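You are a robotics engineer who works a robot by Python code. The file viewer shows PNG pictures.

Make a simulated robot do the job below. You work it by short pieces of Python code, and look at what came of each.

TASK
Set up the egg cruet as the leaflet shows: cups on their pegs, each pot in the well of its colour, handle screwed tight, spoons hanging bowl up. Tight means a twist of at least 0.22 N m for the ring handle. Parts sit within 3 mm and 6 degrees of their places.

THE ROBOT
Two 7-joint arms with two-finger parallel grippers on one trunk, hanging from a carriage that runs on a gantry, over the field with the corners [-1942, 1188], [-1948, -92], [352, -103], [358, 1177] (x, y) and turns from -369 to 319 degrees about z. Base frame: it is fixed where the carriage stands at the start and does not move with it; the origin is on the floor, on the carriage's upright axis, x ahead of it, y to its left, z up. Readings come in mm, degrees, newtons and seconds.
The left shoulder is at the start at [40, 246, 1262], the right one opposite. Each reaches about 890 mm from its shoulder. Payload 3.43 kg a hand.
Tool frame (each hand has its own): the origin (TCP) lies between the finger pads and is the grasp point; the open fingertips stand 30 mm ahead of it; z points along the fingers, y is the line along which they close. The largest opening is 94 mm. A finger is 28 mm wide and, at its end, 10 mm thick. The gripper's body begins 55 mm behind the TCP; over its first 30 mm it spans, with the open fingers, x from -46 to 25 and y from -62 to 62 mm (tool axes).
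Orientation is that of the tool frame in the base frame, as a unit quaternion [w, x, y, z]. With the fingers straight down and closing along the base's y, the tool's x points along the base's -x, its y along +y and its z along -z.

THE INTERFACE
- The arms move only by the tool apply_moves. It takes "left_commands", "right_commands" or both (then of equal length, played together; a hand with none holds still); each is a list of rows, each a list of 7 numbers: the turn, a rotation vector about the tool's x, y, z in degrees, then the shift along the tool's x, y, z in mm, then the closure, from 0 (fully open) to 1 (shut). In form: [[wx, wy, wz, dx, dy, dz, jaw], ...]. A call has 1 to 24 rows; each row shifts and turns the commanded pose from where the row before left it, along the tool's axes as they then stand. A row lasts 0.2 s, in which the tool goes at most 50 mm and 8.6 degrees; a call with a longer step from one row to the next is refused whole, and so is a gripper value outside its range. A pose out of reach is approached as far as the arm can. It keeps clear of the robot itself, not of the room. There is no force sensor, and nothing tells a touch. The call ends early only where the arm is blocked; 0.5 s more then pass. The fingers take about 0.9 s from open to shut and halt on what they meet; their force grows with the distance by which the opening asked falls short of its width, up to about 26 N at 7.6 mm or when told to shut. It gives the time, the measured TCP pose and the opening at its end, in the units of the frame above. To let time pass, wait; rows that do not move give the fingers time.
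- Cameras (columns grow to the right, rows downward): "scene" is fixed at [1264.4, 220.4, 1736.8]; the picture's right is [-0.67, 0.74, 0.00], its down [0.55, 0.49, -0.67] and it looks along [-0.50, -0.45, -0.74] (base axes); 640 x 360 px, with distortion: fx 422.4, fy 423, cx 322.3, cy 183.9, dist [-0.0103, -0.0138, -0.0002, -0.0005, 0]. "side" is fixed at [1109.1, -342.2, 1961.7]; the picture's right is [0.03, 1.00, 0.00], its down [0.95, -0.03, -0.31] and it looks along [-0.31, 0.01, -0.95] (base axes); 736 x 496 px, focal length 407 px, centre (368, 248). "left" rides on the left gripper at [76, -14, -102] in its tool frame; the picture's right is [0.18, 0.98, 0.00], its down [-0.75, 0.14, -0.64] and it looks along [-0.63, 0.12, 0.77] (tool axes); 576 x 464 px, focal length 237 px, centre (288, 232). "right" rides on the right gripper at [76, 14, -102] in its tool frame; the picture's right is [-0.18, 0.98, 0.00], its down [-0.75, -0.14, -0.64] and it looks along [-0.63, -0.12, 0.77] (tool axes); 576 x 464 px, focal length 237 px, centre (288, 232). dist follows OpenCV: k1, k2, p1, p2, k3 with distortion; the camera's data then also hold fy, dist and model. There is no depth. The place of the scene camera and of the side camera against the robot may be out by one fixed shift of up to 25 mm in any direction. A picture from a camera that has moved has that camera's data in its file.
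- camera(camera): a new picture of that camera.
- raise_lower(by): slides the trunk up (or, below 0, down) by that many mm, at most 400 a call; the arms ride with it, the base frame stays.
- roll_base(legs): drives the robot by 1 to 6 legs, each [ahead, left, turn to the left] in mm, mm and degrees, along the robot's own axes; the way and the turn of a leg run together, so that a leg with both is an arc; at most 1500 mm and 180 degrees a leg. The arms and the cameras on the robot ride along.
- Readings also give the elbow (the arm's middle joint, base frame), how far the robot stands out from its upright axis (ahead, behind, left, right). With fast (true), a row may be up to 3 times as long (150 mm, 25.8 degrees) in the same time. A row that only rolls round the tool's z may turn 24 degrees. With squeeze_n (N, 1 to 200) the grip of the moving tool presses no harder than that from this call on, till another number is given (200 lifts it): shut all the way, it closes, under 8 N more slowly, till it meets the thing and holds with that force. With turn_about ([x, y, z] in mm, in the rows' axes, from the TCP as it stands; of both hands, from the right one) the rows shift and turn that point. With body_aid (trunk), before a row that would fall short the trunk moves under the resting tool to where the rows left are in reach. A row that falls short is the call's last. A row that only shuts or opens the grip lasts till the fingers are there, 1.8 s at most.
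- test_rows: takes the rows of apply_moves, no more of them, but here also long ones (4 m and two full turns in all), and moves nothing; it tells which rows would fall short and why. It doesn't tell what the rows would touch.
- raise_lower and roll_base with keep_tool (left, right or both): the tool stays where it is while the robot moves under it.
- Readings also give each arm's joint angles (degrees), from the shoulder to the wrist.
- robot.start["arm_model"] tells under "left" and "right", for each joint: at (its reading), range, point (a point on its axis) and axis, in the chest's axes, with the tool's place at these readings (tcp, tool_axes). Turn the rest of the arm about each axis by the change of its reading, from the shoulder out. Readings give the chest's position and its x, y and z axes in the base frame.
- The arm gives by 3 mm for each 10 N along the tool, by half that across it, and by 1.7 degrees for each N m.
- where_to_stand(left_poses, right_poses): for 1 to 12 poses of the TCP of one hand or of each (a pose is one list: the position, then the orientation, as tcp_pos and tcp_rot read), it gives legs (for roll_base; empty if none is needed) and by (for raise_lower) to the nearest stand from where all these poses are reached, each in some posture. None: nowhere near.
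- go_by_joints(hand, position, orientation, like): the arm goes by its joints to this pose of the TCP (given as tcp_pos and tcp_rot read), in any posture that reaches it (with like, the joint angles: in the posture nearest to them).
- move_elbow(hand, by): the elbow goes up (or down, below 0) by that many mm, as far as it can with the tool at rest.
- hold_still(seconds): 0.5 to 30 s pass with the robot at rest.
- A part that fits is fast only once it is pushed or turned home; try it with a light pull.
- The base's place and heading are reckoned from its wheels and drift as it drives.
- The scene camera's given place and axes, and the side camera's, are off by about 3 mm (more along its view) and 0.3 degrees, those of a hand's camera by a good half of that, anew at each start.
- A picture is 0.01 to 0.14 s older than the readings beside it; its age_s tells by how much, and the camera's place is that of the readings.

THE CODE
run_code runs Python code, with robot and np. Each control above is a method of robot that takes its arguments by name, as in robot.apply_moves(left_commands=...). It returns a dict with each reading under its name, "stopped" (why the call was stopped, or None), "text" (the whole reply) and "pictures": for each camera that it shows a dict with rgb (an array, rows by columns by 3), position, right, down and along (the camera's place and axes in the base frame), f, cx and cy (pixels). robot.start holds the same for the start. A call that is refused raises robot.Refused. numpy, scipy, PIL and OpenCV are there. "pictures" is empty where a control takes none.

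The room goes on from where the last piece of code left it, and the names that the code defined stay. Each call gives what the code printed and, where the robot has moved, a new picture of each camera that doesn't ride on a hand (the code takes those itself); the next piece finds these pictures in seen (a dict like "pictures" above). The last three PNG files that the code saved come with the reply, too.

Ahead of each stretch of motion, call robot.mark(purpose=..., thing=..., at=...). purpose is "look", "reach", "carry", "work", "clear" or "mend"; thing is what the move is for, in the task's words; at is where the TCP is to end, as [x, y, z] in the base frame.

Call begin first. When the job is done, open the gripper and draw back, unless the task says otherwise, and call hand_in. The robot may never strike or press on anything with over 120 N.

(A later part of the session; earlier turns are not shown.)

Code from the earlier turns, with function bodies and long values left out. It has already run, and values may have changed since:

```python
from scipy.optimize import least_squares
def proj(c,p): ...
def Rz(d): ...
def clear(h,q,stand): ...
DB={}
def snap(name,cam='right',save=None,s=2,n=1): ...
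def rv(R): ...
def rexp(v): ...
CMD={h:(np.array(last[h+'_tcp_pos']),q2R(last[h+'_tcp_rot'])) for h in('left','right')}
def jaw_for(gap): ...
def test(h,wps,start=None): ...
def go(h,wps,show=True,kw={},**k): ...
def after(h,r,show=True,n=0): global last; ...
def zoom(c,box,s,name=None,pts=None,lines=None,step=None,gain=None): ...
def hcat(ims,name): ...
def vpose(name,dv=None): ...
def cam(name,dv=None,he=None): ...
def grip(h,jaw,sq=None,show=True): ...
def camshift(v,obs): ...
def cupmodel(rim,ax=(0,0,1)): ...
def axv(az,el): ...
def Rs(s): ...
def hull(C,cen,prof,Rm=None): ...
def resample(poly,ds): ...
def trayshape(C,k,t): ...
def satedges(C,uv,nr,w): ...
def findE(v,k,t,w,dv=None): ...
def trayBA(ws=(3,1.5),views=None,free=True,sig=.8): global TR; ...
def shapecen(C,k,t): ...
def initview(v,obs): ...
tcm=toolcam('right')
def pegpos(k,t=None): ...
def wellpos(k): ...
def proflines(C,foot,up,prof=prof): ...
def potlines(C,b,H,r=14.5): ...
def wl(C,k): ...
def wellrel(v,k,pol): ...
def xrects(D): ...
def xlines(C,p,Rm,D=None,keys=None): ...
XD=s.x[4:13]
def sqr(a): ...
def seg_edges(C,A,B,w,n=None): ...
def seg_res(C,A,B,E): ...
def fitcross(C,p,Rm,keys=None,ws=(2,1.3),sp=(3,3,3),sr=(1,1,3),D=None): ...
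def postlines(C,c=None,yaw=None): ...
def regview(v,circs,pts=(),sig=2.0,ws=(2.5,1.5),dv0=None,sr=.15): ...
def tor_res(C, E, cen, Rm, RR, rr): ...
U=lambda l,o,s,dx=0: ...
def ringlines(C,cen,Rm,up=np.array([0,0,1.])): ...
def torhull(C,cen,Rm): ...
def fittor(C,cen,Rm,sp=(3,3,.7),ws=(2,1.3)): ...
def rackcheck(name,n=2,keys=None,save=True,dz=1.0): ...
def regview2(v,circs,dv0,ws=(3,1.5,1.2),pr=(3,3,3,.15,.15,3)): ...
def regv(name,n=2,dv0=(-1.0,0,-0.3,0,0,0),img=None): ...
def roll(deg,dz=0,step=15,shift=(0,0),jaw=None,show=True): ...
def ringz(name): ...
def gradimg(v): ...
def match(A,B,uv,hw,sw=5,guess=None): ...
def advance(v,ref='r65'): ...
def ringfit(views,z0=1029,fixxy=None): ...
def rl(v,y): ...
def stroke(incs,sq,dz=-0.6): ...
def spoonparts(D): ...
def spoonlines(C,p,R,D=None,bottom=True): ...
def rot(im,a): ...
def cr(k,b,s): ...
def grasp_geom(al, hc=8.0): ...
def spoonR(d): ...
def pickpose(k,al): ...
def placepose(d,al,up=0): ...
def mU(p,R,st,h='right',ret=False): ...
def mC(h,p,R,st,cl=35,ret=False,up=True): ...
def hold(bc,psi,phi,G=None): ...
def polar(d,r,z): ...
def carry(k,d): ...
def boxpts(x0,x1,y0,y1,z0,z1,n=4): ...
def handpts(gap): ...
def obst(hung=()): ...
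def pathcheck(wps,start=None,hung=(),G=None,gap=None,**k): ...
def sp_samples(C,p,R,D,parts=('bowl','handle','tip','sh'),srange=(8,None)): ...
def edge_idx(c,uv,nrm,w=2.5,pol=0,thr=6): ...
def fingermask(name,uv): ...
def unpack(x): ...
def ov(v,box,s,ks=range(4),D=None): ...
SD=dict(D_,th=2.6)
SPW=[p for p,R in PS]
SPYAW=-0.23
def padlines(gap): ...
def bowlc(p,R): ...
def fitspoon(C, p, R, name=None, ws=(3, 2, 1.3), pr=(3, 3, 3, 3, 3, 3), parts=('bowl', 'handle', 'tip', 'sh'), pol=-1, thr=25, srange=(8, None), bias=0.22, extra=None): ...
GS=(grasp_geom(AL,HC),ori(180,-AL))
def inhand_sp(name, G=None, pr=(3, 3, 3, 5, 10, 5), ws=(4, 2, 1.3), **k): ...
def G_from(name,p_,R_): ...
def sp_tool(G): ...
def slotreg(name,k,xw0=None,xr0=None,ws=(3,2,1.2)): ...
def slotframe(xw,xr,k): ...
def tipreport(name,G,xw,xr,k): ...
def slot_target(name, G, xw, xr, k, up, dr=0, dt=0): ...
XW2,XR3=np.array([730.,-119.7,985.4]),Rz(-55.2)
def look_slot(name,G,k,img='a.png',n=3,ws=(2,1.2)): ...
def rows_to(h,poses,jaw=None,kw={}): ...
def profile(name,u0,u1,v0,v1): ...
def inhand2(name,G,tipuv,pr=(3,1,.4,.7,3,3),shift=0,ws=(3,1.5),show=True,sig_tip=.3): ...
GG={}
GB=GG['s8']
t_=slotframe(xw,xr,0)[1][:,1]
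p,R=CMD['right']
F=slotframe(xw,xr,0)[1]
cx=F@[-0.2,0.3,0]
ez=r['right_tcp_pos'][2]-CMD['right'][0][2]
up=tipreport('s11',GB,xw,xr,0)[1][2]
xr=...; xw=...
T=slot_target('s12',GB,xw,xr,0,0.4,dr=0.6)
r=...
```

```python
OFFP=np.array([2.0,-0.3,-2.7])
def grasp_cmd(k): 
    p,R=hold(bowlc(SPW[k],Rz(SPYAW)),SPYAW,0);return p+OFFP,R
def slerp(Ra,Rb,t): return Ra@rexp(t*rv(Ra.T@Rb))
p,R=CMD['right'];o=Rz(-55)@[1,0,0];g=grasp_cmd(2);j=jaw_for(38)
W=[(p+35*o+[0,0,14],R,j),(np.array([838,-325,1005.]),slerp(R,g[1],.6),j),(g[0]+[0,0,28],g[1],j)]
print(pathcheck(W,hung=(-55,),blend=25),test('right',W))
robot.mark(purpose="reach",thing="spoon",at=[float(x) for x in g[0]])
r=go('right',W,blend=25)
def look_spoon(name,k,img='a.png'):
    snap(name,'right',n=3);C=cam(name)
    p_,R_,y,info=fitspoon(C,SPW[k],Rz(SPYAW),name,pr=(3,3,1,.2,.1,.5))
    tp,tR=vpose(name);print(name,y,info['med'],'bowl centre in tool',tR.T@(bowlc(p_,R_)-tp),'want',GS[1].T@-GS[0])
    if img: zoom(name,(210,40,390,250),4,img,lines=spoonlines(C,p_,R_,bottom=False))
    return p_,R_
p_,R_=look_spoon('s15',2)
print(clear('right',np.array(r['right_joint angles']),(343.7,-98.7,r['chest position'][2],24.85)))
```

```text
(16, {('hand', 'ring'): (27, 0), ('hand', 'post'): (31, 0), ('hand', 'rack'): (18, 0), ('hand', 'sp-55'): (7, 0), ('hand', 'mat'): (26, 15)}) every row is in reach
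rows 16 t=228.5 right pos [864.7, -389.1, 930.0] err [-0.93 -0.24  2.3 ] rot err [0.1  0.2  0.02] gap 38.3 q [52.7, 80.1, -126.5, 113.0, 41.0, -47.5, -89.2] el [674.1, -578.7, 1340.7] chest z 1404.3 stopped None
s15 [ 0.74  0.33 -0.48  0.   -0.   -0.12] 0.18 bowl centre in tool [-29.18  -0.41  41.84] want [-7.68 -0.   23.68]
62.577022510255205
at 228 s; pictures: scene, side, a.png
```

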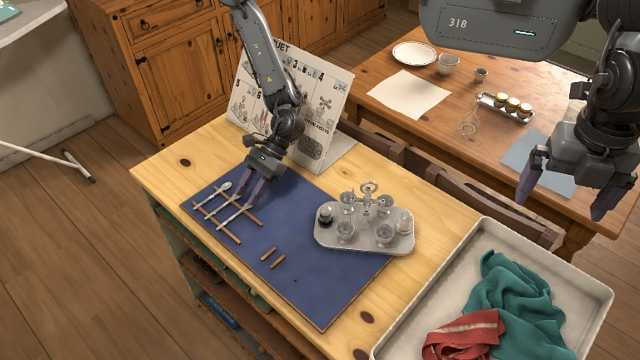

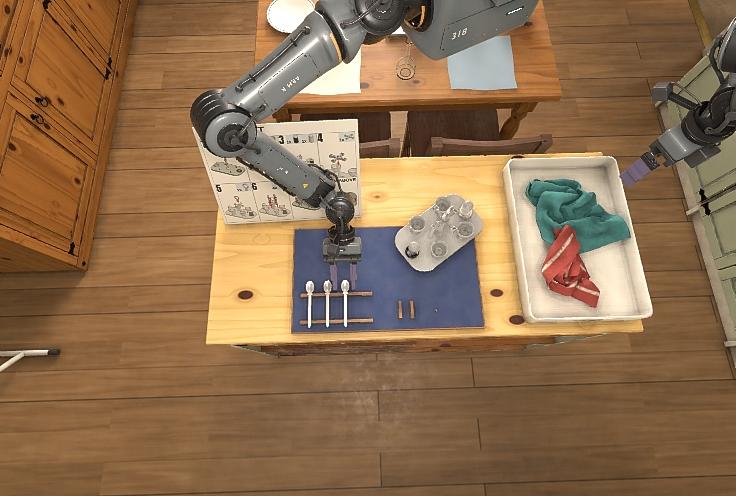

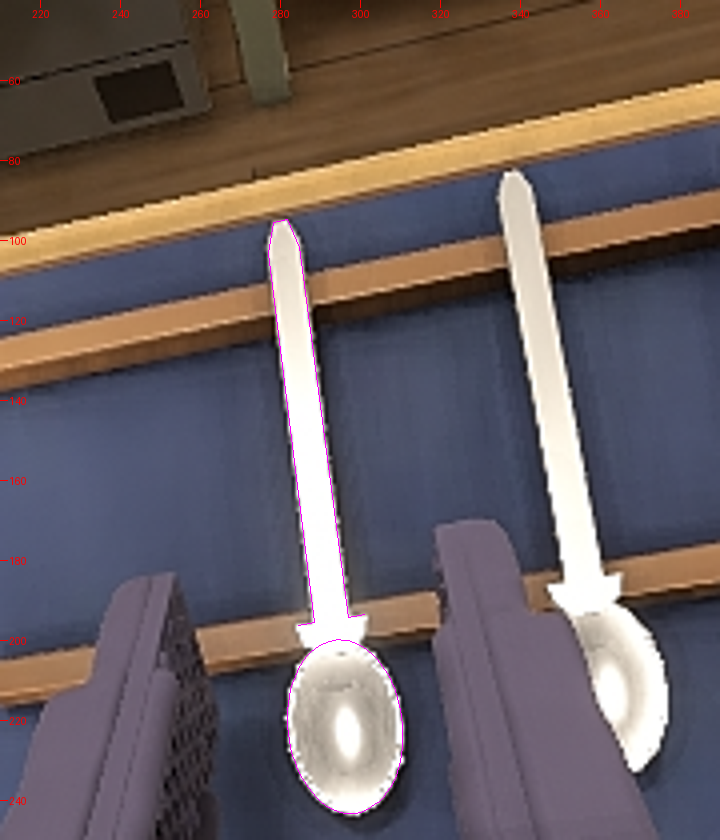

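```python
def pick_from(view,p_,R_,k,nm1,nm2):
    yw=np.degrees(np.arctan2(R_[1,0],R_[0,0]))
    pg,Rg=hold(bowlc(p_,R_),yw,0);off=DB[view]['cp']-vpose(view)[0];print('off',off)
    go('right',[(pg+off,Rg)],v=16)
    p2,R2=look_spoon(nm1,k,img=None);G=G_from(nm1,p2,R2)
    e=G[0]-GS[0];print('grasp error (spoon axes)',e)
    if abs(e[0])>2.5 or abs(e[1])>3 or e[2]>2.2: print('NOT CLOSED');return G,False
    r=grip('right',1.0,200);snap(nm2,'right',n=3)
    G,p3,R3=inhand_sp(nm2,G,pr=(.5,.7,.3,.5,.3,1))
    zoom(nm2,(240,40,360,250),4,'a.png',lines=spoonlines(tcm,p3,R3,bottom=False))
    return G,17<r['right_finger_gap']<23
GA,ok=pick_from('s15',p_,R_,2,'s16','s17')
d=124.8
p,R=CMD['right']
W2=[(p+[0,0,22],R),hold([868,-380,970],0,22,GA),hold([848,-270,1075],10,68,GA),hold([808,-115,1112],60,90,GA),hold([757,-58,1112],100,90,GA),hold(polar(d,52,1110),d,90,GA),hold(polar(d,37.8,1103),d,90,GA)]
print(pathcheck(W2,G=GA,gap=21,hung=(-55,)),test('right',W2+[hold(polar(d,37.8,1004),d,90,GA)]))
```

```text
off [ 1.27 -0.17 -2.39]
rows 4 t=229.7 right pos [864.6, -387.9, 902.0] err [-1.04  0.48  2.46] rot err [0.2  0.2  0.19] gap 38.3 q [44.6, 76.3, -120.3, 108.0, 42.2, -46.8, -88.2] el [681.6, -574.1, 1318.5] chest z 1403.5 stopped None
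s16 [ 0.31  0.53 -0.23  0.    0.   -0.12] 0.15 bowl centre in tool [-7.87  0.18 23.78] want [-7.68 -0.   23.68]
grasp error (spoon axes) [0.08 0.12 0.22]
rows 1 t=230.4 right pos [864.5, -387.8, 901.9] err [-1.14  0.58  2.36] rot err [0.2  0.2  0.19] gap 20.4 q [44.6, 76.3, -120.3, 108.0, 42.3, -46.8, -88.2] el [681.6, -574.1, 1318.5] chest z 1403.5 stopped None
s17 bowl in tool [-7.62 -0.16 23.82] tip [ 61.7    0.76 107.85] rot vs nominal [-0.02 -0.23 -0.48] n {'e': 3, 's': 4, 'b': 9, 'h': 50, 't': 6} med 0.18 sig [0.15 0.14 0.32 0.52 0.19 0.11]
(31, {('hand', 'mat'): (2, 0), ('spoon', 'ring'): (15, 30), ('spoon', 'post'): (28, 30), ('spoon', 'rack'): (7, 30), ('spoon', 'mat'): (10, 0)}) every row is in reach
at 230 s; pictures: scene, side, a.png
```

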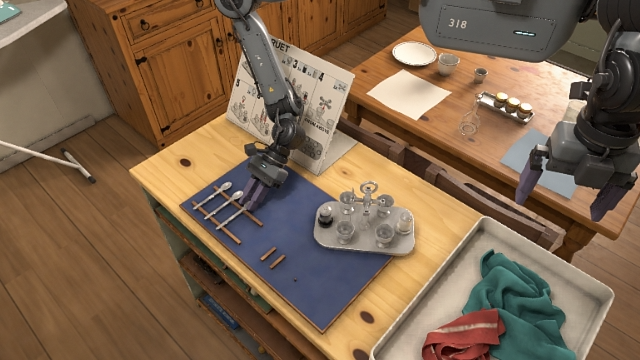

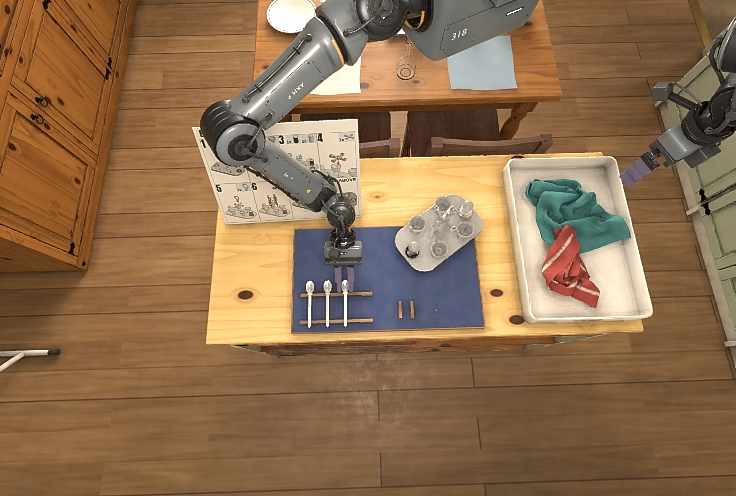

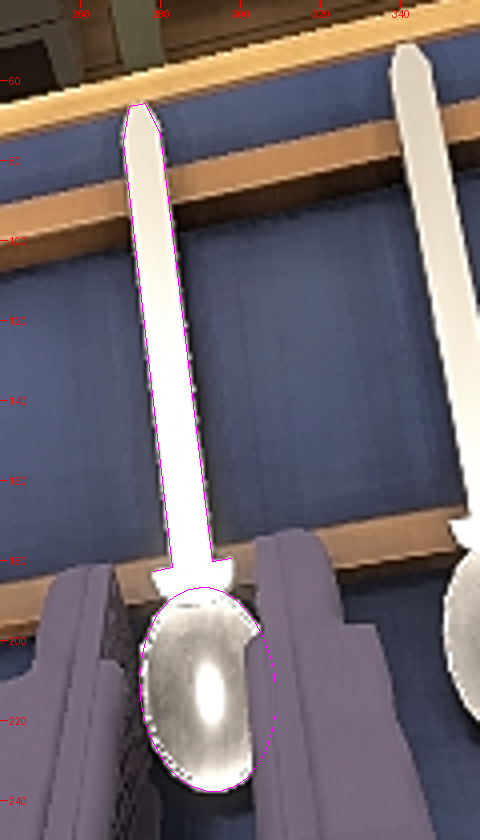

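```python
W2=[(p+[0,0,20],R),hold([868,-372,970],6,17,GA),hold([842,-240,1080],42,56,GA),hold([800,-110,1114],82,80,GA),hold([745,-62,1112],110,89,GA),hold(polar(d,37.8,1103),d,90,GA)]
kk=dict(v=46,w=8.2,blend=30)
pc=pathcheck(W2,G=GA,gap=21,hung=(-55,),**kk);tt=test('right',W2+[hold(polar(d,37.8,1004),d,90,GA)]);print(pc,tt)
if 'every row' in tt and min(v[0] for k,v in pc[1].items() if k[1]!='mat')>=6:
    robot.mark(purpose="carry",thing="spoon",at=[float(x) for x in hold(polar(d,37.3,1006),d,90,GA)[0]])
    r=go('right',W2,**kk)
    xw,xr=look_slot('s18',GA,2,ws=(3.5,2,1.2));profile('s18',269,281,62,73)
```

```text
(23, {('hand', 'mat'): (3, 0), ('spoon', 'ring'): (15, 22), ('spoon', 'post'): (28, 22), ('spoon', 'rack'): (7, 22), ('spoon', 'mat'): (11, 0)}) every row is in reach
rows 23 t=235.5 right pos [696.0, -73.0, 1119.6] err [-0.56 -1.61  3.34] rot err [ 0.09 -0.12  0.33] gap 20.4 q [121.3, -15.2, -129.6, 119.6, -73.5, 22.3, -73.5] el [695.9, -82.7, 1552.3] chest z 1403.1 stopped None
s18 rack [ 730.95 -121.41  986.14] yaw -55.17 med 0.40 touch-up [0.01 0.02 0.  ] 0.12
  tip rel slot (radial,tang,up) [ 2.1   0.43 11.46] shoulder [ 2.03  0.59 99.52] twist,pitch,side [-0.11 -0.05 -0.1 ]
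s18 cols [269, 270, 271, 272, 273, 274, 275, 276, 277, 278, 279, 280]
62 193 196 193 198 195 184 163 177 173 223 209 149
63 194 188 175 150 124 229 216 233 216 192 196 156
64 165 163 164 178 201 193 194 179 181 185 200 156
65 169 174 166 167 178 194 197 182 181 184 195 145
66 167 168 165 159 182 188 183 186 180 182 191 156
67 167 161 174 170 176 180 179 178 181 186 174 154
68 160 161 199 190 180 181 180 180 171 177 173 176
69 160 164 208 182 178 180 180 181 185 160 174 183
70 159 165 204 177 180 180 180 179 181 175 167 174
71 158 201 201 178 180 179 180 179 180 184 172 161
72 157 193 186 178 181 181 180 180 179 183 178 167
at 235 s; pictures: scene, side, a.png
```

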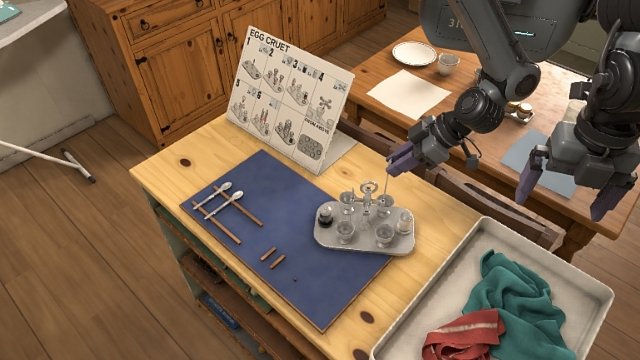

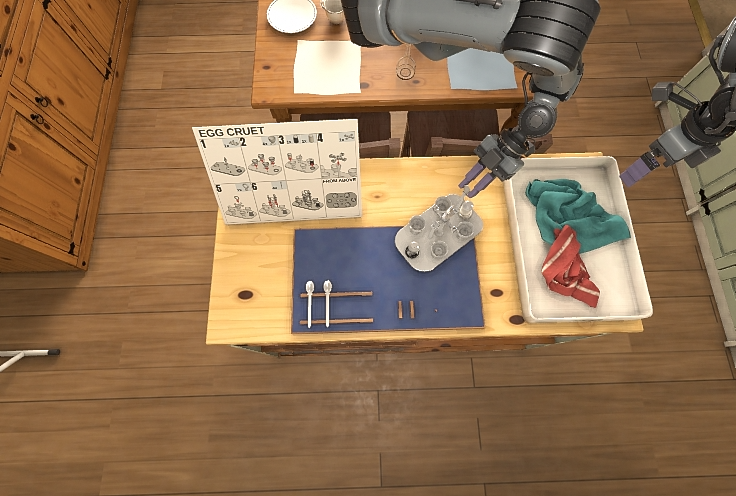

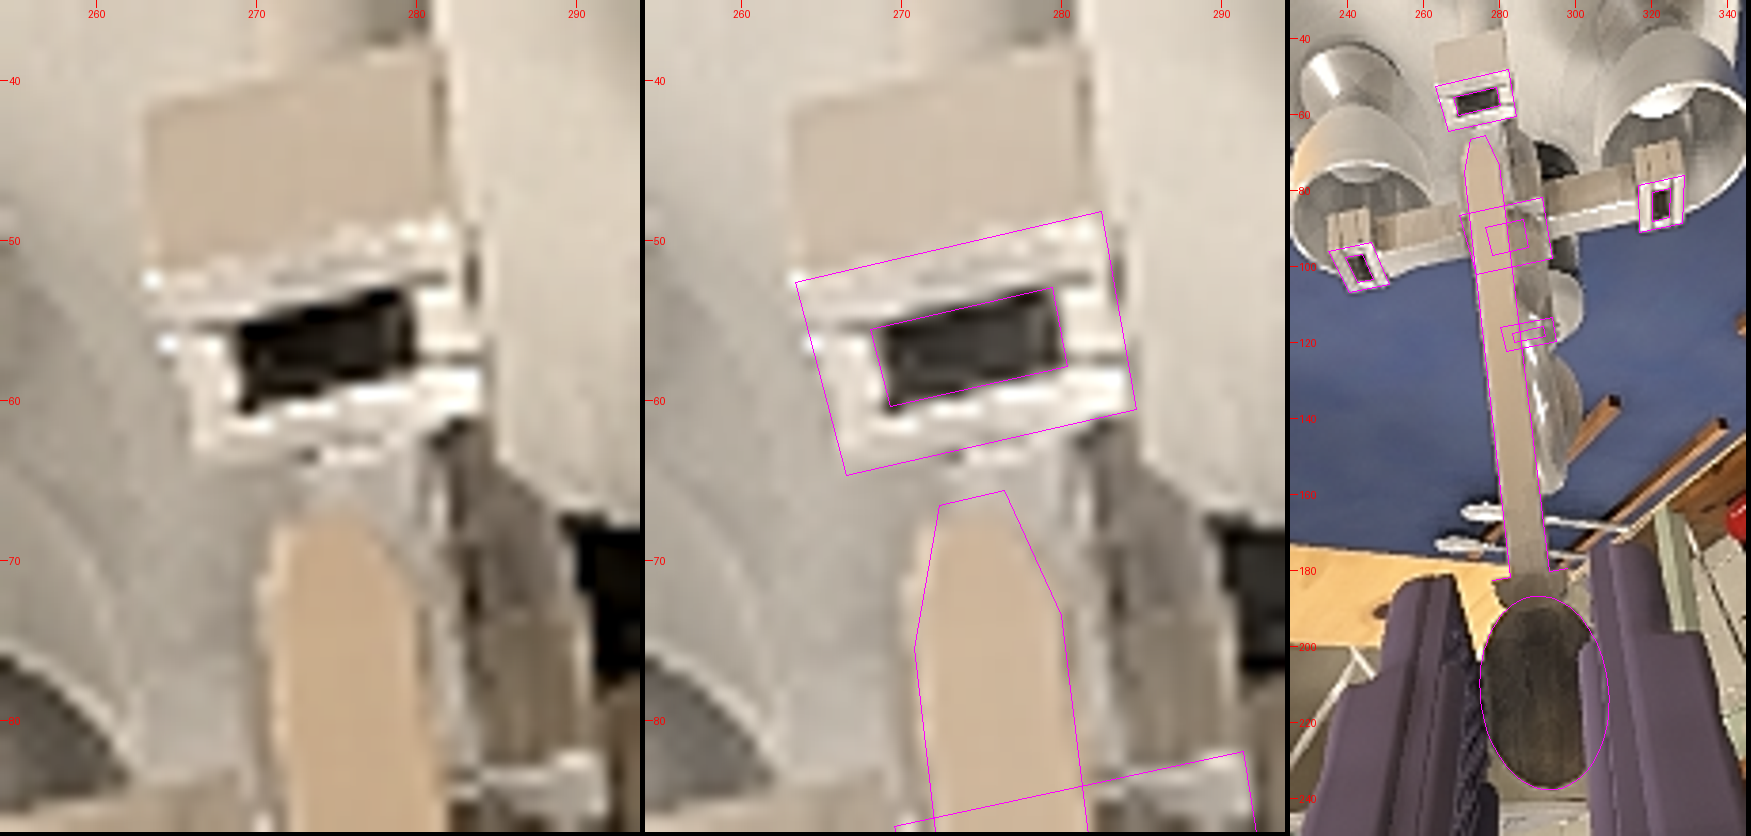

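```python
GB=inhand2('s18',GA,np.array([274.2,67.1]));tipreport('s18',GB,xw,xr,2)
T=slot_target('s18',GB,xw,xr,2,SD['L']+3.2,dr=0.95)
print(T[0]-CMD['right'][0],np.degrees(rv(T[1]@CMD['right'][1].T)))
r=go('right',[T],v=8)
xw,xr=look_slot('s19',GB,2,n=4)
```

```text
s18 d(axial,side,face,roll,pitch,yaw) [ 0.24 -0.01  0.1  -0.08  0.56  0.18] bowl [-7.35 -0.15 23.9 ] tip [ 61.15   0.43 108.6 ] n 56
  tip rel slot (radial,tang,up) [ 1.2   0.77 11.24] shoulder [ 1.99  0.65 99.3 ] twist,pitch,side [-0.18  0.51  0.08]
[ 1.32 -0.72 -7.84] [ 0.46  0.23 -0.18]
rows 3 t=236.4 right pos [698.1, -74.2, 1111.0] err [ 0.22 -2.09  2.58] rot err [0.11 0.18 0.3 ] gap 20.4 q [120.2, -15.1, -130.5, 119.0, -72.9, 21.2, -73.6] el [699.5, -82.0, 1546.8] chest z 1403.1 stopped None
s19 rack [ 729.83 -121.37  985.47] yaw -55.89 med 0.33 touch-up [-0.07 -0.29  0.  ] 0.58
  tip rel slot (radial,tang,up) [0.04 0.14 2.61] shoulder [-0.08 -0.1  90.67] twist,pitch,side [-0.76 -0.08  0.16]
at 236 s; pictures: scene, side, a.png
```

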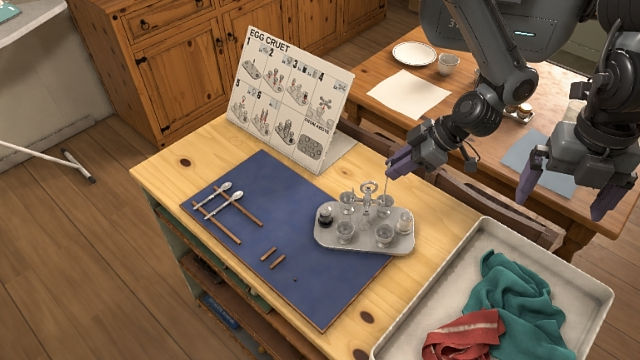

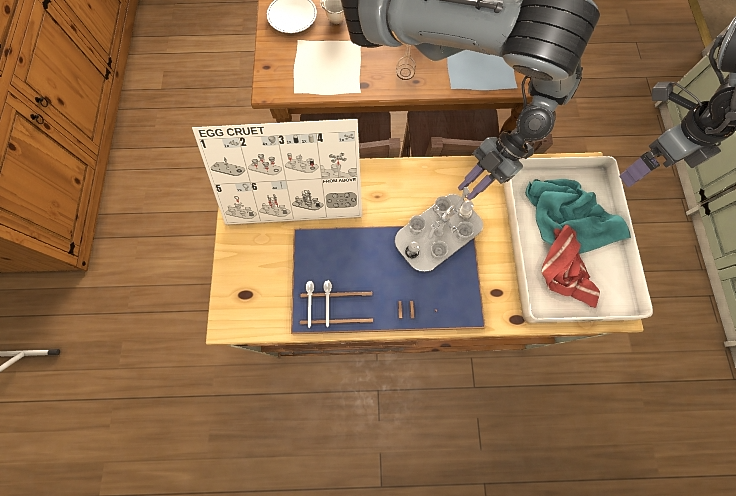

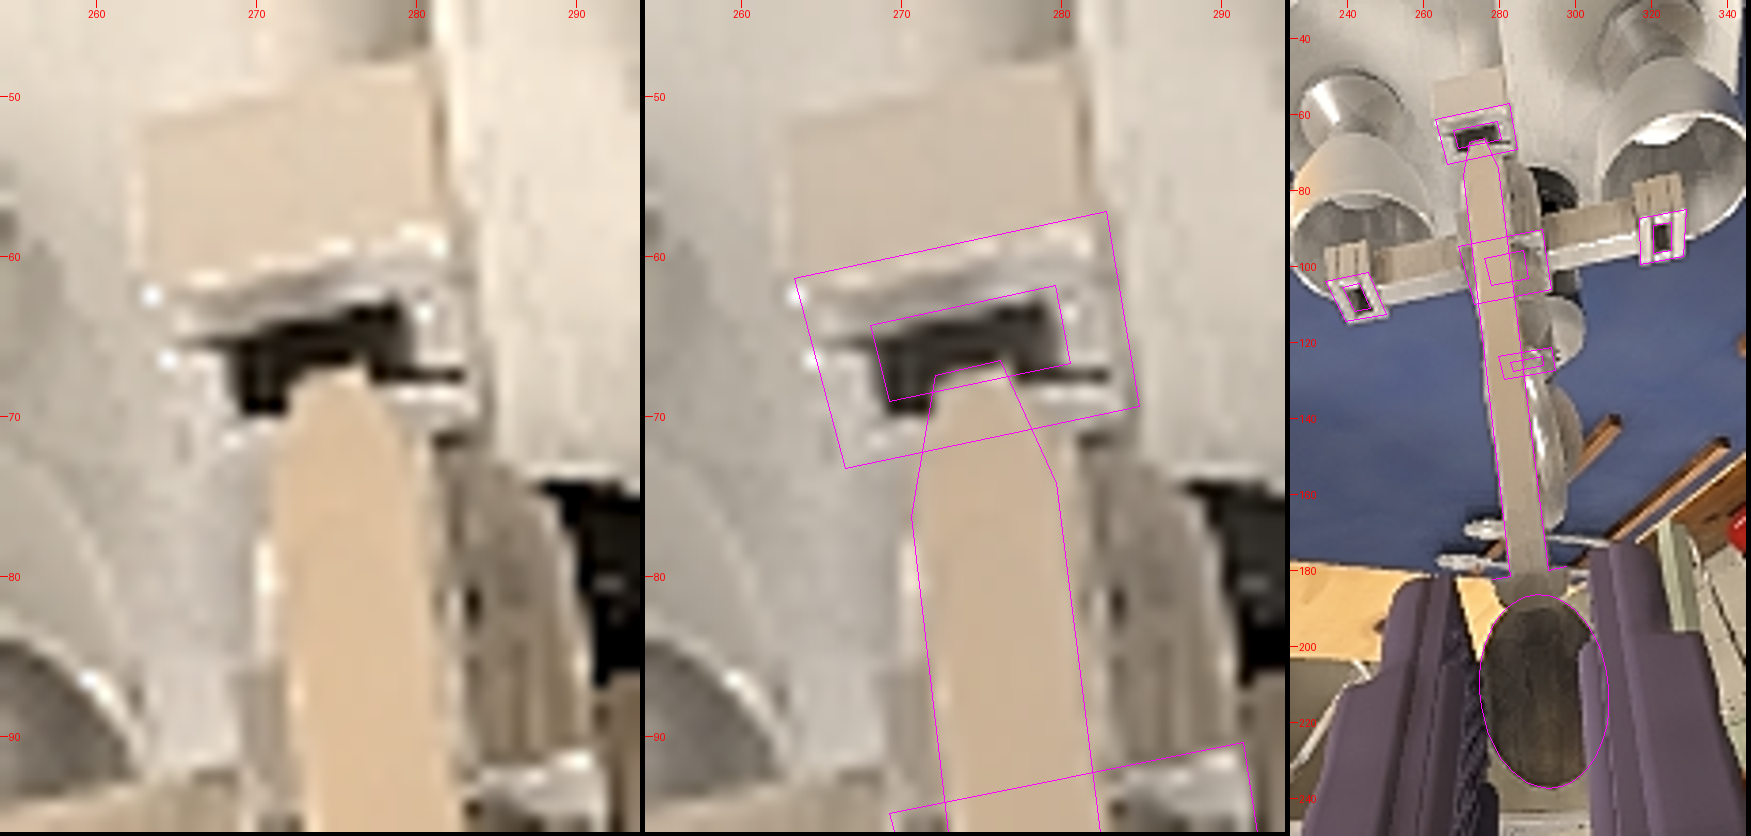

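```python
import cv2
def slotreg(name,k,xw0=None,xr0=None,ws=(3,2,1.2),G=None,skip=(),show=True,zs=1.5):
    C=cam(name);rc=xrects(XD);p=XW2 if xw0 is None else xw0;Rm=XR3 if xr0 is None else xr0
    P=[];N=[];Wt=[]
    for i in (0,1,3):
        if (k+i)%4 in skip: continue
        v=rc['s%d'%((k+i)%4)];c=v.mean(0)
        for a,b in zip(v,np.roll(v,-1,0)):
            n=(a+b)/2-c;n/=np.linalg.norm(n);m=7 if np.linalg.norm(b-a)>6 else 3
            for t in np.linspace(.15,.85,m) if m>3 else (.3,.5,.7): P.append(a+t*(b-a));N.append([n,(b-a)/np.linalg.norm(b-a)])
    P=np.array(P);N=np.array(N);y=np.zeros(6)
    def smp(y):
        R=rexp(np.radians(y[3:]))@Rm;X=P@R.T+p+y[:3];uv=proj(C,X);tt=proj(C,X+.2*N[:,1]@R.T)-uv;nn=proj(C,X+.2*N[:,0]@R.T)-uv
        n=np.c_[tt[:,1],-tt[:,0]];n/=np.linalg.norm(n,axis=1)[:,None];n*=np.sign((n*nn).sum(1))[:,None];return uv,n
    H=None
    if G is not None:
        H=spoonlines(tcm,*sp_tool(G),bottom=False)[1][1:-1].astype(np.float32)
    for w in ws:
        uv,n=smp(y);E,ok=edge_idx(C,uv,n,w,1,25)
        if H is not None: ok&=np.array([cv2.pointPolygonTest(H,(float(a),float(b)),True)<-1.3 for a,b in uv])
        def f(y):
            uv,n=smp(y[:6]);return np.r_[(((E-uv)*n).sum(1)-y[6])[ok]/.6,y/[2,2,zs,.15,.15,.4,.3]]
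        s=least_squares(f,np.r_[y,0],loss='soft_l1',f_scale=.8);y=s.x[:6]
    xw,xr=p+y[:3],rexp(np.radians(y[3:]))@Rm
    if show: print(name,'rack',xw,'yaw %.2f'%np.degrees(np.arctan2(xr[1,0],xr[0,0])),'n',ok.sum(),'med %.2f bias %.2f'%(np.median(np.abs(s.fun[:-7]))*.6,s.x[6]),'sig',np.sqrt(np.diag(np.linalg.inv(s.jac.T@s.jac)))[:3])
    return xw,xr
for nm,k,G in (('s5',0,GG['s5']),('s6',0,GG['s6']),('s7',0,GG['s7']),('s8',0,GG['s8']),('s9',0,GG['s8']),('s10',0,GG['s8']),('s11',0,GG['s8']),('s18',2,GB),('s19',2,GB)):
    xw,xr=slotreg(nm,k,G=G,ws=(3.5,2,1.5,1.2));tipreport(nm,G,xw,xr,k)
C=cam('s19');L=xlines(C,xw,xr)+spoonlines(tcm,*sp_tool(GB),bottom=False)
zoom('s19',(230,50,335,120),12,'a.png',lines=L)
```

```text
s5 rack [ 729.89 -119.8   985.32] yaw -55.32 n 60 med 0.15 bias -0.03 sig [0.26 0.39 0.45]
  tip rel slot (radial,tang,up) [ 0.81  0.69 16.03] shoulder [  1.35   0.85 104.09] twist,pitch,side [-1.3   0.36 -0.1 ]
s6 rack [ 728.53 -119.26  985.44] yaw -55.12 n 53 med 0.18 bias 0.05 sig [0.26 0.43 0.43]
  tip rel slot (radial,tang,up) [-1.73 -0.57  0.81] shoulder [-1.06 -0.1  88.86] twist,pitch,side [ 0.32  0.44 -0.3 ]
s7 rack [ 728.99 -118.62  985.32] yaw -55.29 n 55 med 0.15 bias -0.05 sig [0.27 0.42 0.4 ]
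  tip rel slot (radial,tang,up) [-1.3   1.03  0.98] shoulder [ 0.78  2.54 89.01] twist,pitch,side [ 0.13  1.35 -0.98]
s8 rack [ 727.85 -119.49  985.22] yaw -55.09 n 54 med 0.14 bias -0.07 sig [0.26 0.4  0.4 ]
  tip rel slot (radial,tang,up) [-0.87 -1.46  2.47] shoulder [ 0.68 -0.42 90.51] twist,pitch,side [ 0.17  1.01 -0.68]
s9 rack [ 729.17 -119.21  983.96] yaw -55.14 n 55 med 0.14 bias -0.07 sig [0.28 0.43 0.43]
  tip rel slot (radial,tang,up) [0.58 0.45 2.84] shoulder [ 0.59  0.48 90.9 ] twist,pitch,side [-0.33  0.01 -0.02]
s10 rack [ 728.29 -119.23  985.24] yaw -55.25 n 47 med 0.13 bias -0.08 sig [0.3  0.47 0.42]
  tip rel slot (radial,tang,up) [ 0.65 -0.53 -1.21] shoulder [ 0.77 -0.46 86.85] twist,pitch,side [-0.45  0.08 -0.04]
s11 rack [ 729.08 -120.4   985.57] yaw -55.23 n 42 med 0.15 bias -0.06 sig [0.35 0.52 0.41]
  tip rel slot (radial,tang,up) [ -0.43   0.4  -10.45] shoulder [-0.37  0.53 77.61] twist,pitch,side [-0.45  0.04 -0.09]
s18 rack [ 730.94 -121.14  986.35] yaw -55.12 n 60 med 0.19 bias 0.20 sig [0.26 0.43 0.47]
  tip rel slot (radial,tang,up) [ 0.99  0.86 11.02] shoulder [ 1.77  0.74 99.08] twist,pitch,side [-0.13  0.51  0.08]
s19 rack [ 730.34 -122.48  985.1 ] yaw -55.18 n 54 med 0.16 bias 0.15 sig [0.26 0.44 0.44]
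  tip rel slot (radial,tang,up) [ 1.04 -0.29  2.97] shoulder [ 0.92 -0.54 91.03] twist,pitch,side [-0.05 -0.08  0.16]
at 236 s; pictures: a.png
```

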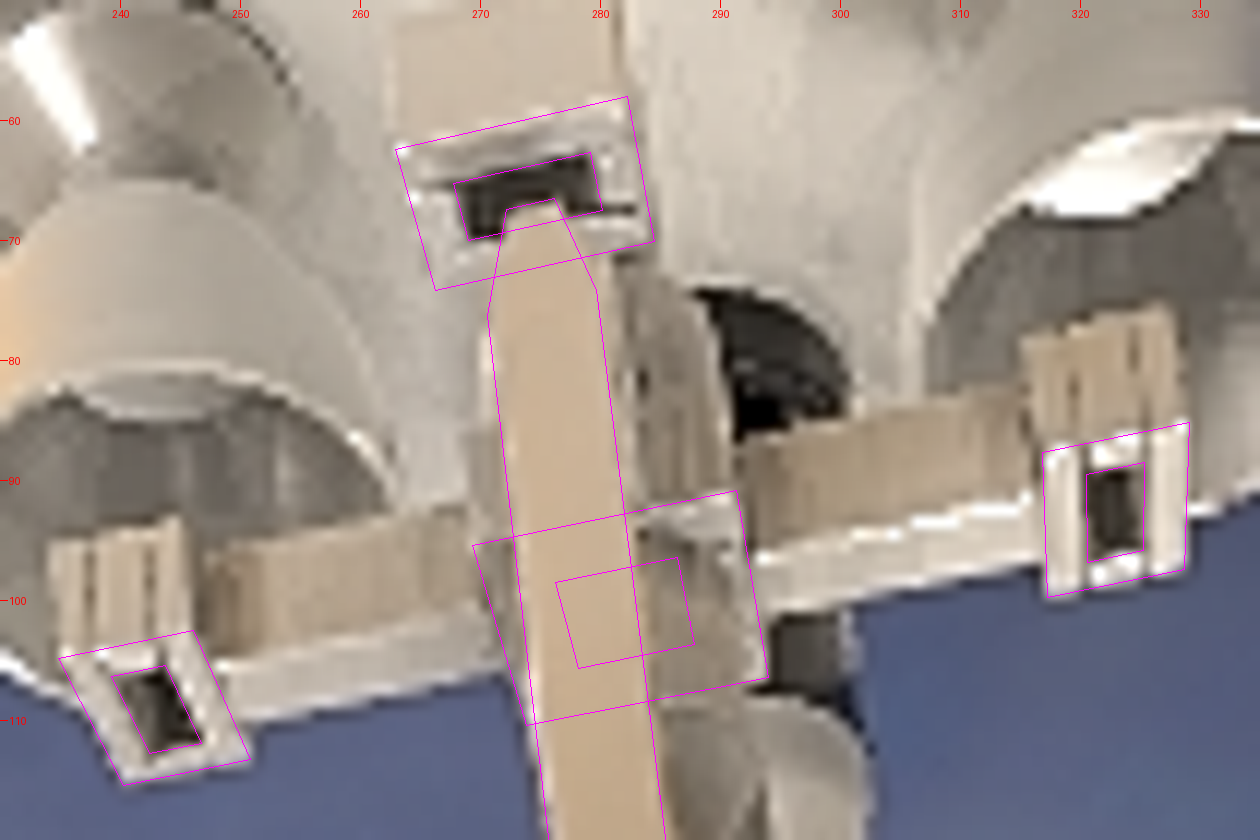

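```python
def look_slot(name,G,k,img='a.png',n=3,ws=(3.5,2,1.5,1.2),skip=()):
    snap(name,'right',n=n);xw,xr=slotreg(name,k,ws=ws,G=G,skip=skip);tr=tipreport(name,G,xw,xr,k)
    C=cam(name);L=xlines(C,xw,xr)+spoonlines(tcm,*sp_tool(G),bottom=False)
    u,v=proj(C,slotframe(xw,xr,k)[0]).round();b=(u-20,v-22,u+20,v+30)
    if img: hcat([zoom(name,b,16,gain=1),zoom(name,b,16,lines=L),zoom(name,(225,30,345,250),3.8,lines=L)],img)
    return xw,xr
p,R=CMD['right'];F=slotframe(xw,xr,2)[1];cx=F@[-0.3,0.3,0]
r=rows_to('right',[(p+cx-[0,0,z],R) for z in (2.0,5.0)])
xw,xr=look_slot('s20',GB,2)
```

```text
rows 2 t=237.1 right pos [695.8, -72.8, 1106.8] err [-2.   -0.27  3.38] rot err [-0.09  0.03  0.3 ] gap 20.4 q [119.5, -15.4, -131.0, 118.9, -72.7, 20.7, -73.2] el [700.4, -80.3, 1540.8] chest z 1403.1 stopped None
s20 rack [ 729.68 -121.32  986.78] yaw -55.07 n 46 med 0.08 bias 0.11 sig [0.28 0.43 0.41]
  tip rel slot (radial,tang,up) [ 0.62  1.08 -2.2 ] shoulder [ 0.65  0.84 85.86] twist,pitch,side [0.03 0.02 0.15]
at 237 s; pictures: scene, side, a.png
```

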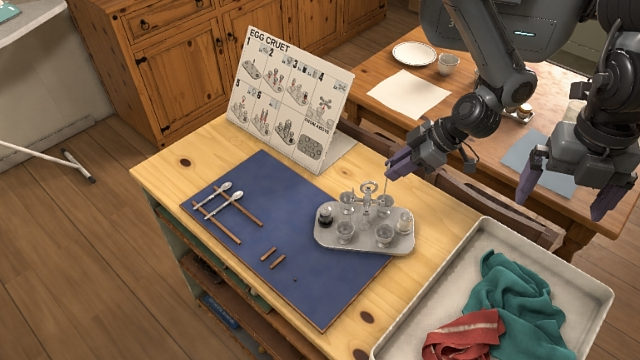

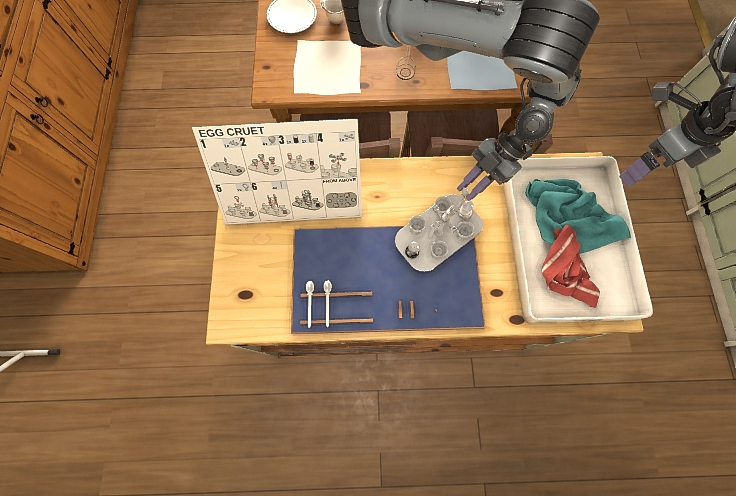

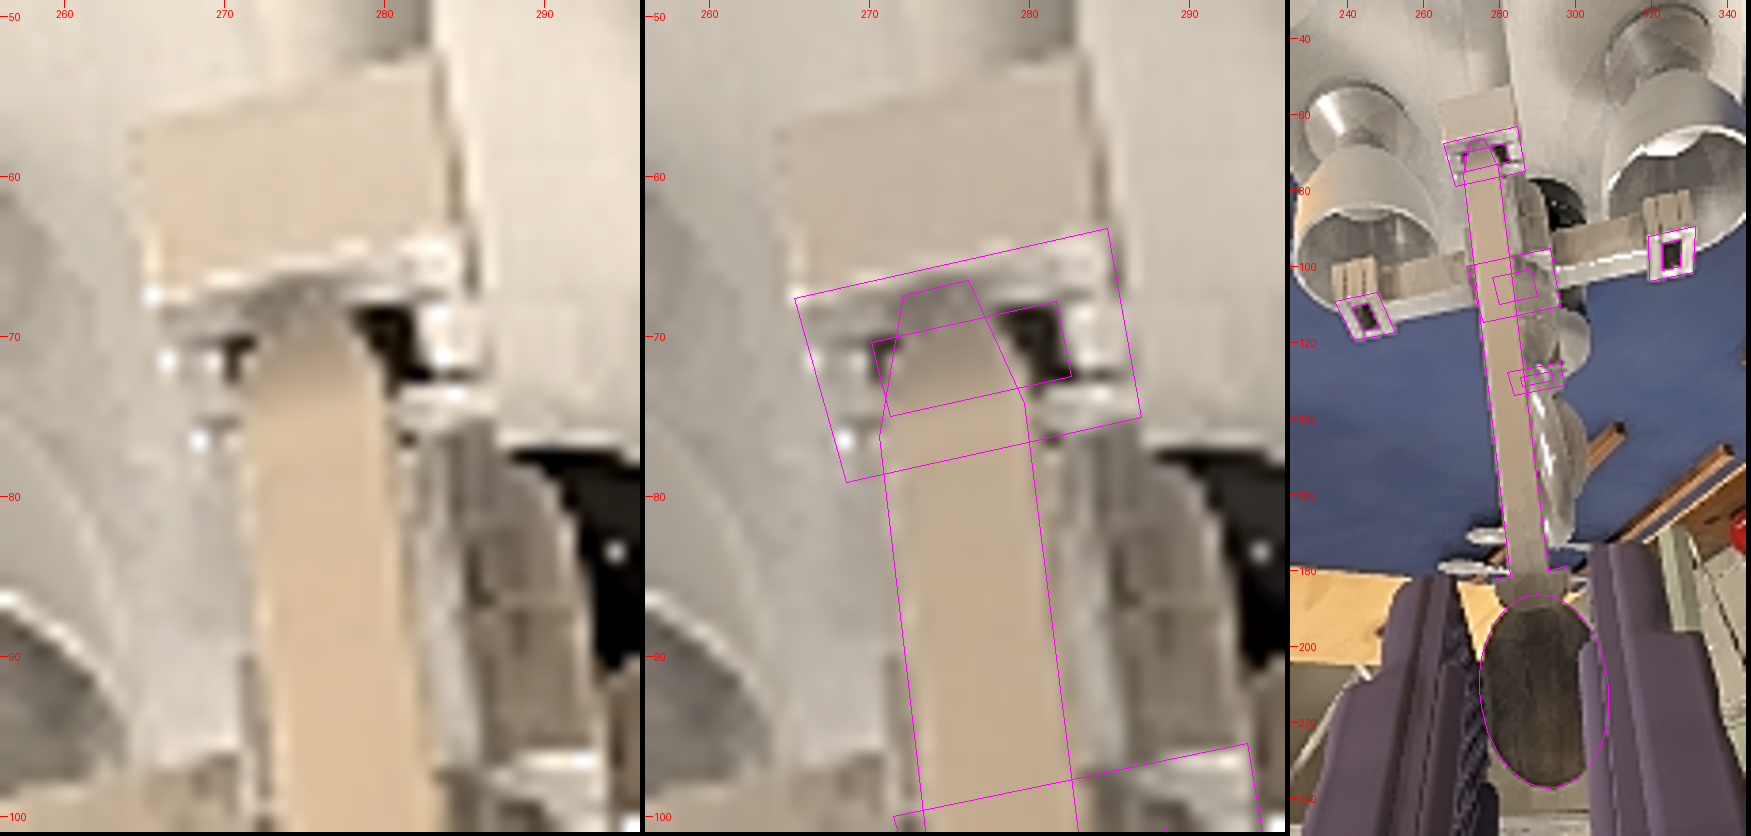

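```python
p,R=CMD['right'];F=slotframe(xw,xr,2)[1];cx=F@[-0.2,-0.8,0]
print(test('right',[(p+cx-[0,0,z],R) for z in (20,40,60,86)]))
r=rows_to('right',[(p+cx-[0,0,z],R) for z in (3,8,17,30,45,59,68,72)])
xw,xr=look_slot('s21',GB,2)
```

```text
every row is in reach
rows 8 t=239.0 right pos [696.2, -73.8, 1034.3] err [-2.37 -1.57  2.88] rot err [-0.04  0.13  0.28] gap 20.4 q [107.1, -18.2, -137.1, 111.2, -73.0, 13.3, -72.8] el [712.0, -61.4, 1474.7] chest z 1401.6 stopped None
s21 rack [ 730.05 -121.94  986.08] yaw -55.32 n 35 med 0.15 bias -0.02 sig [0.49 0.69 0.28]
  tip rel slot (radial,tang,up) [  0.83   0.67 -74.36] shoulder [ 0.8   0.4  13.69] twist,pitch,side [-0.2  -0.02  0.18]
at 239 s; pictures: scene, side, a.png
```

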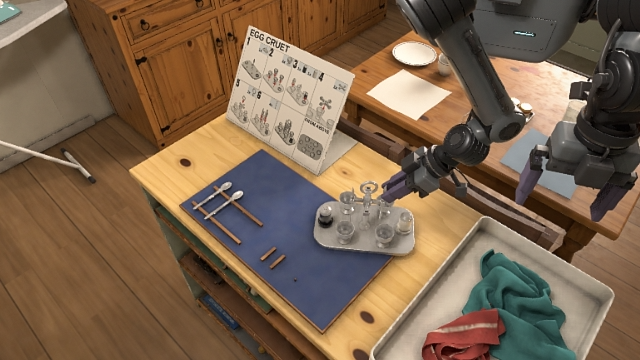

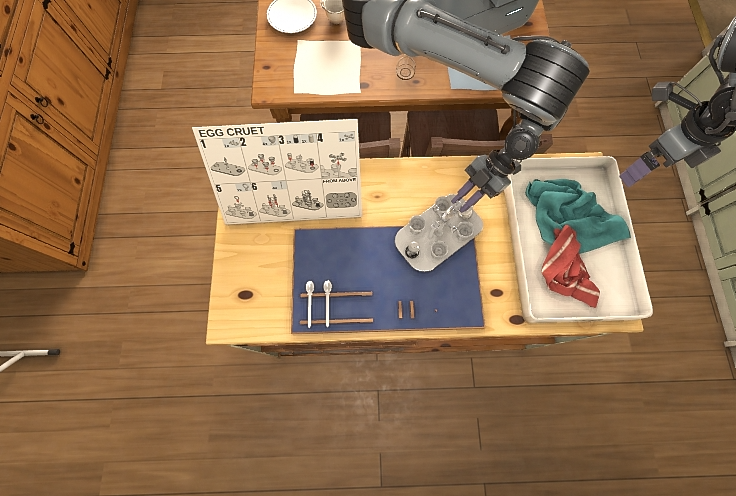

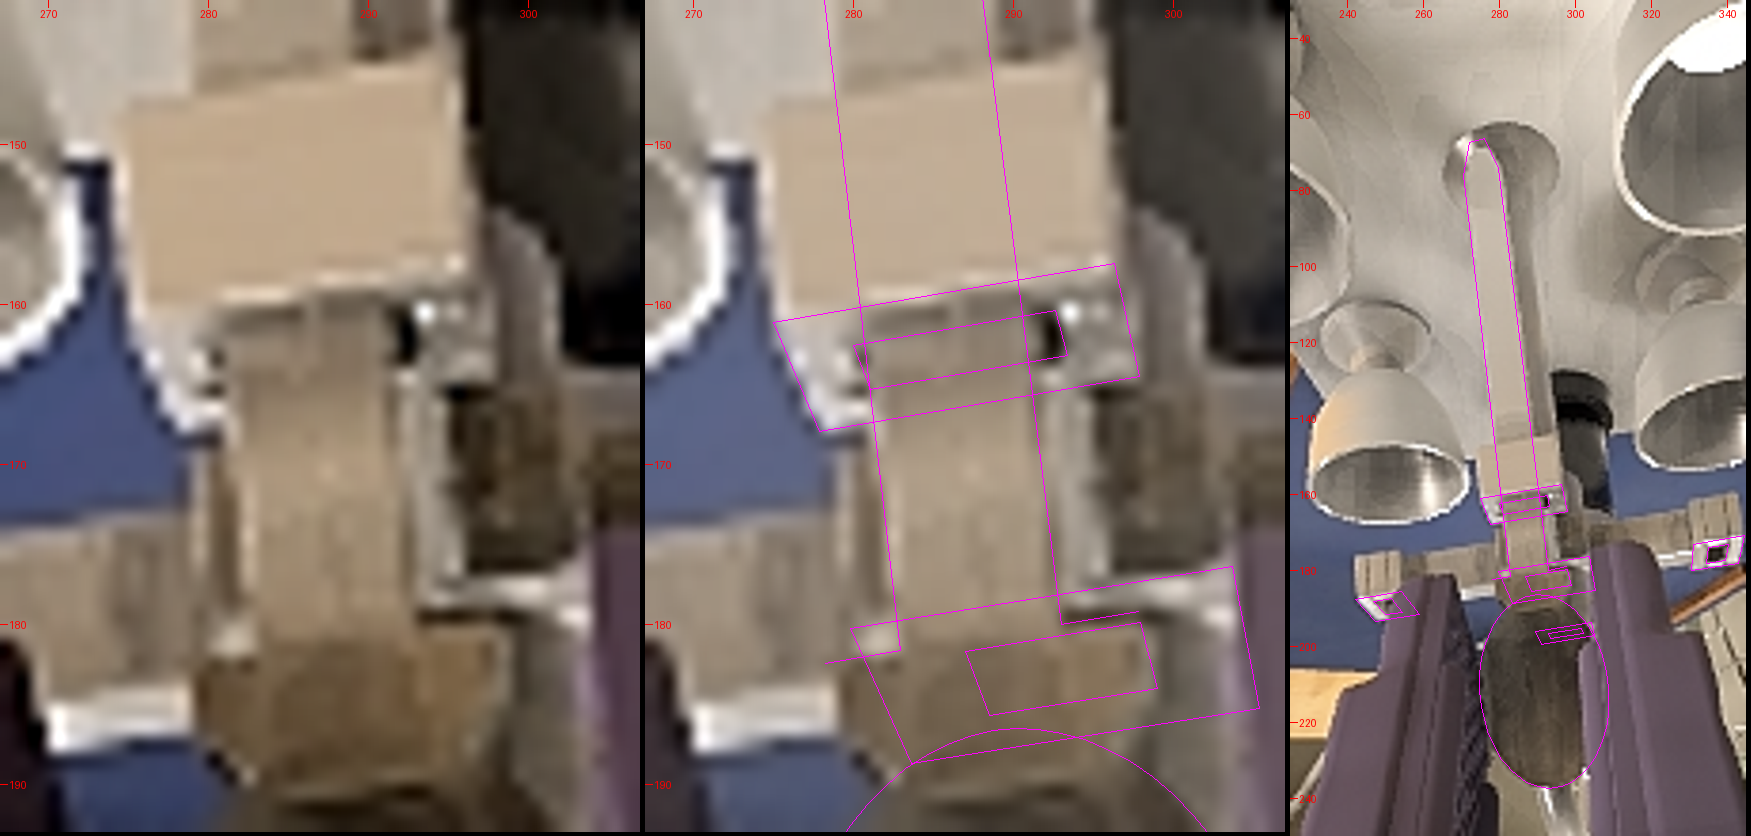

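```python
def seat_and_open(view,G,xw,xr,k,n1,n2):
    T=slot_target(view,G,xw,xr,k,0.3,dr=0.5);T=(T[0],CMD['right'][1])
    print(T[0]-CMD['right'][0]);e0=last['right_tcp_pos'][2]-CMD['right'][0][2]
    r=go('right',[T],v=8);snap(n1,'right',n=2)
    robot.mark(purpose="clear",thing="spoon",at=[float(x) for x in CMD['right'][0]])
    if r['right_tcp_pos'][2]-CMD['right'][0][2]<e0+3: r=grip('right',jaw_for(38))
    snap(n2,'right',n=3)
    hcat([zoom(k,(235,55,350,255),5,gain=1) for k in (n1,n2)],'a.png')
seat_and_open('s21',GB,xw,xr,2,'s22','s23')
p,R=CMD['right'];o=Rz(124.8)@[1,0,0];g=grasp_cmd(1);j=jaw_for(38)
W=[(p+22*o+[0,0,30],R,j),(np.array([725,-62,1105.]),slerp(R,g[1],.16),j),(np.array([800,-170,1110.]),slerp(R,g[1],.45),j),(np.array([850,-350,1010.]),slerp(R,g[1],.8),j),(g[0]+[0,0,28],g[1],j)]
kk=dict(v=46,w=8.2,blend=30)
print(pathcheck(W,hung=(-55,125),**kk),test('right',W))
```

```text
[  0.47  -0.03 -13.4 ]
rows 4 t=240.1 right pos [697.6, -73.8, 1020.3] err [-1.44 -1.54  2.28] rot err [0.06 0.08 0.31] gap 20.4 q [105.2, -18.9, -138.6, 109.5, -72.5, 12.3, -72.9] el [713.2, -56.8, 1462.0] chest z 1401.6 stopped None
rows 1 t=240.9 right pos [697.7, -73.7, 1020.3] err [-1.34 -1.44  2.28] rot err [ 0.02  0.13 -0.25] gap 38.2 q [105.2, -18.8, -138.5, 109.3, -72.5, 12.6, -72.8] el [710.8, -57.9, 1462.6] chest z 1401.6 stopped None
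(22, {('hand', 'ring'): (20, 0), ('hand', 'post'): (28, 0), ('hand', 'rack'): (19, 0), ('hand', 'sp125'): (7, 0), ('hand', 'mat'): (26, 21)}) every row is in reach
at 241 s; pictures: scene, side, a.png
```

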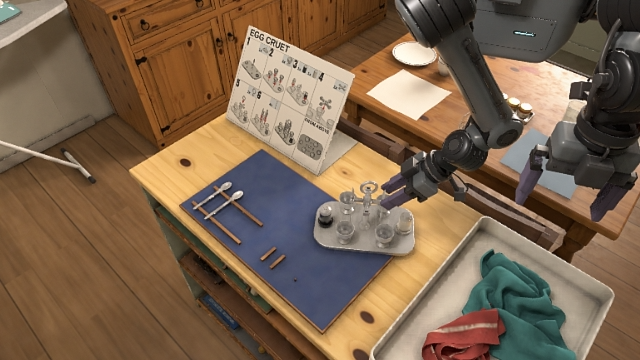

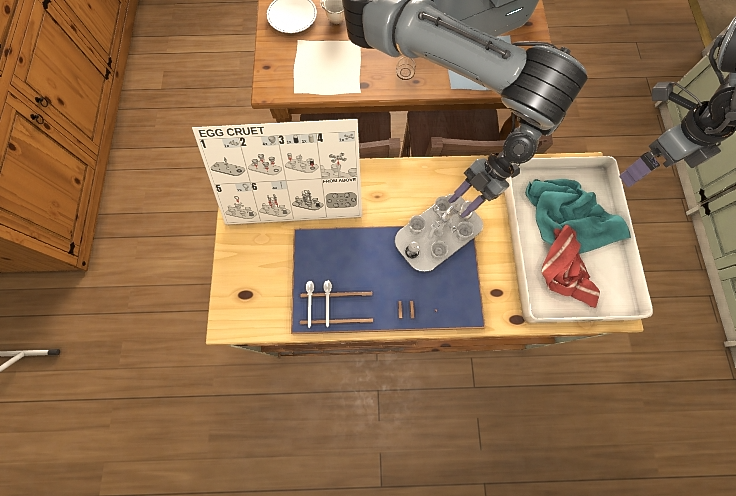

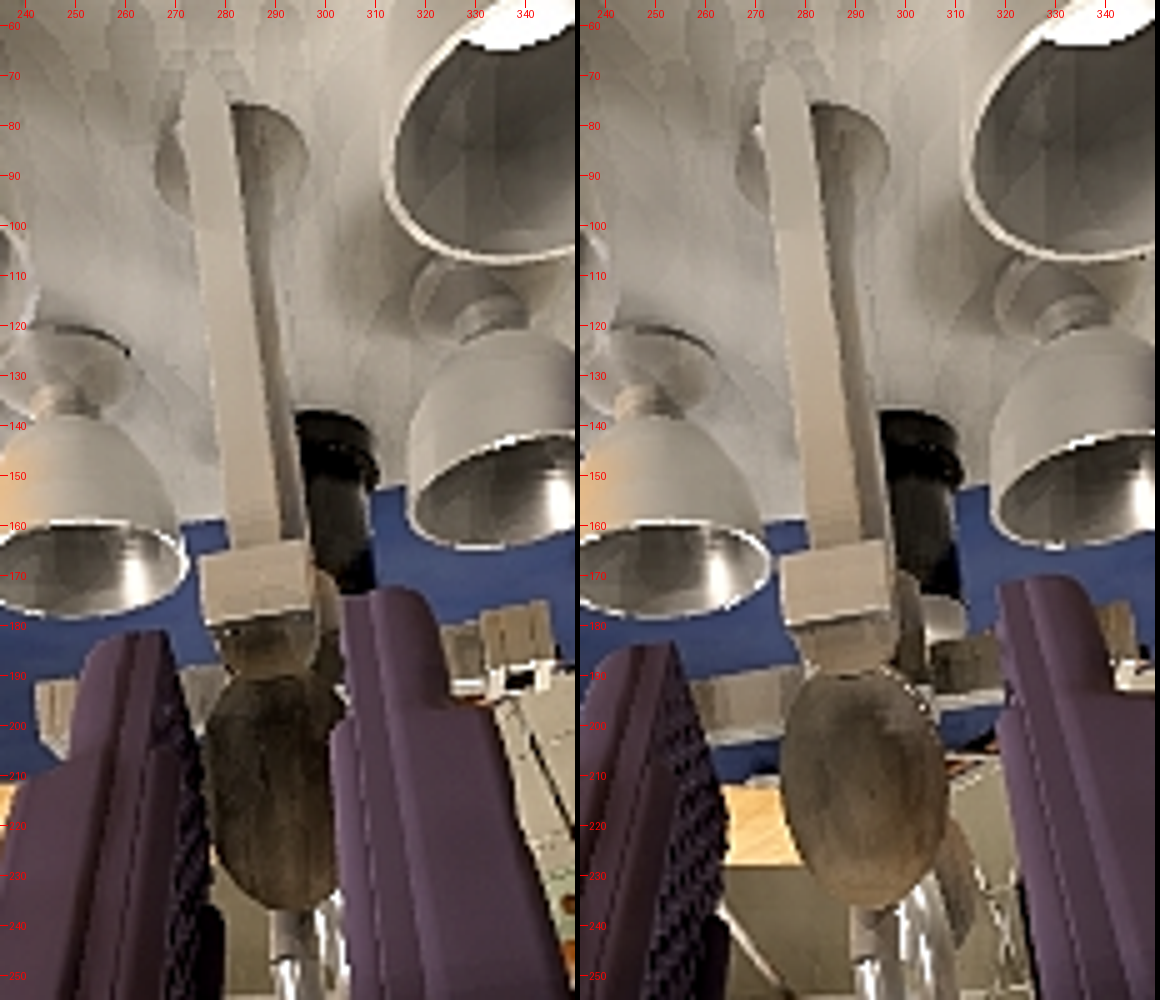

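```python
robot.mark(purpose="reach",thing="spoon",at=[float(x) for x in g[0]])
r=go('right',W,**kk)
p_,R_=look_spoon('s24',1)
print(clear('right',np.array(r['right_joint angles']),(343.7,-98.7,r['chest position'][2],24.85)))
```

```text
rows 22 t=245.7 right pos [864.7, -437.2, 931.5] err [-0.75 -0.38  3.8 ] rot err [-0.11 -0.16 -0.07] gap 38.2 q [50.7, 85.5, -125.6, 111.0, 40.1, -40.5, -87.7] el [652.0, -597.3, 1357.2] chest z 1402.6 stopped None
s24 [ 0.69 -0.16 -0.62 -0.    0.   -0.16] 0.18 bowl centre in tool [-30.99  -0.74  42.11] want [-7.68 -0.   23.68]
60.2290630908993
at 246 s; pictures: scene, side, a.png
```

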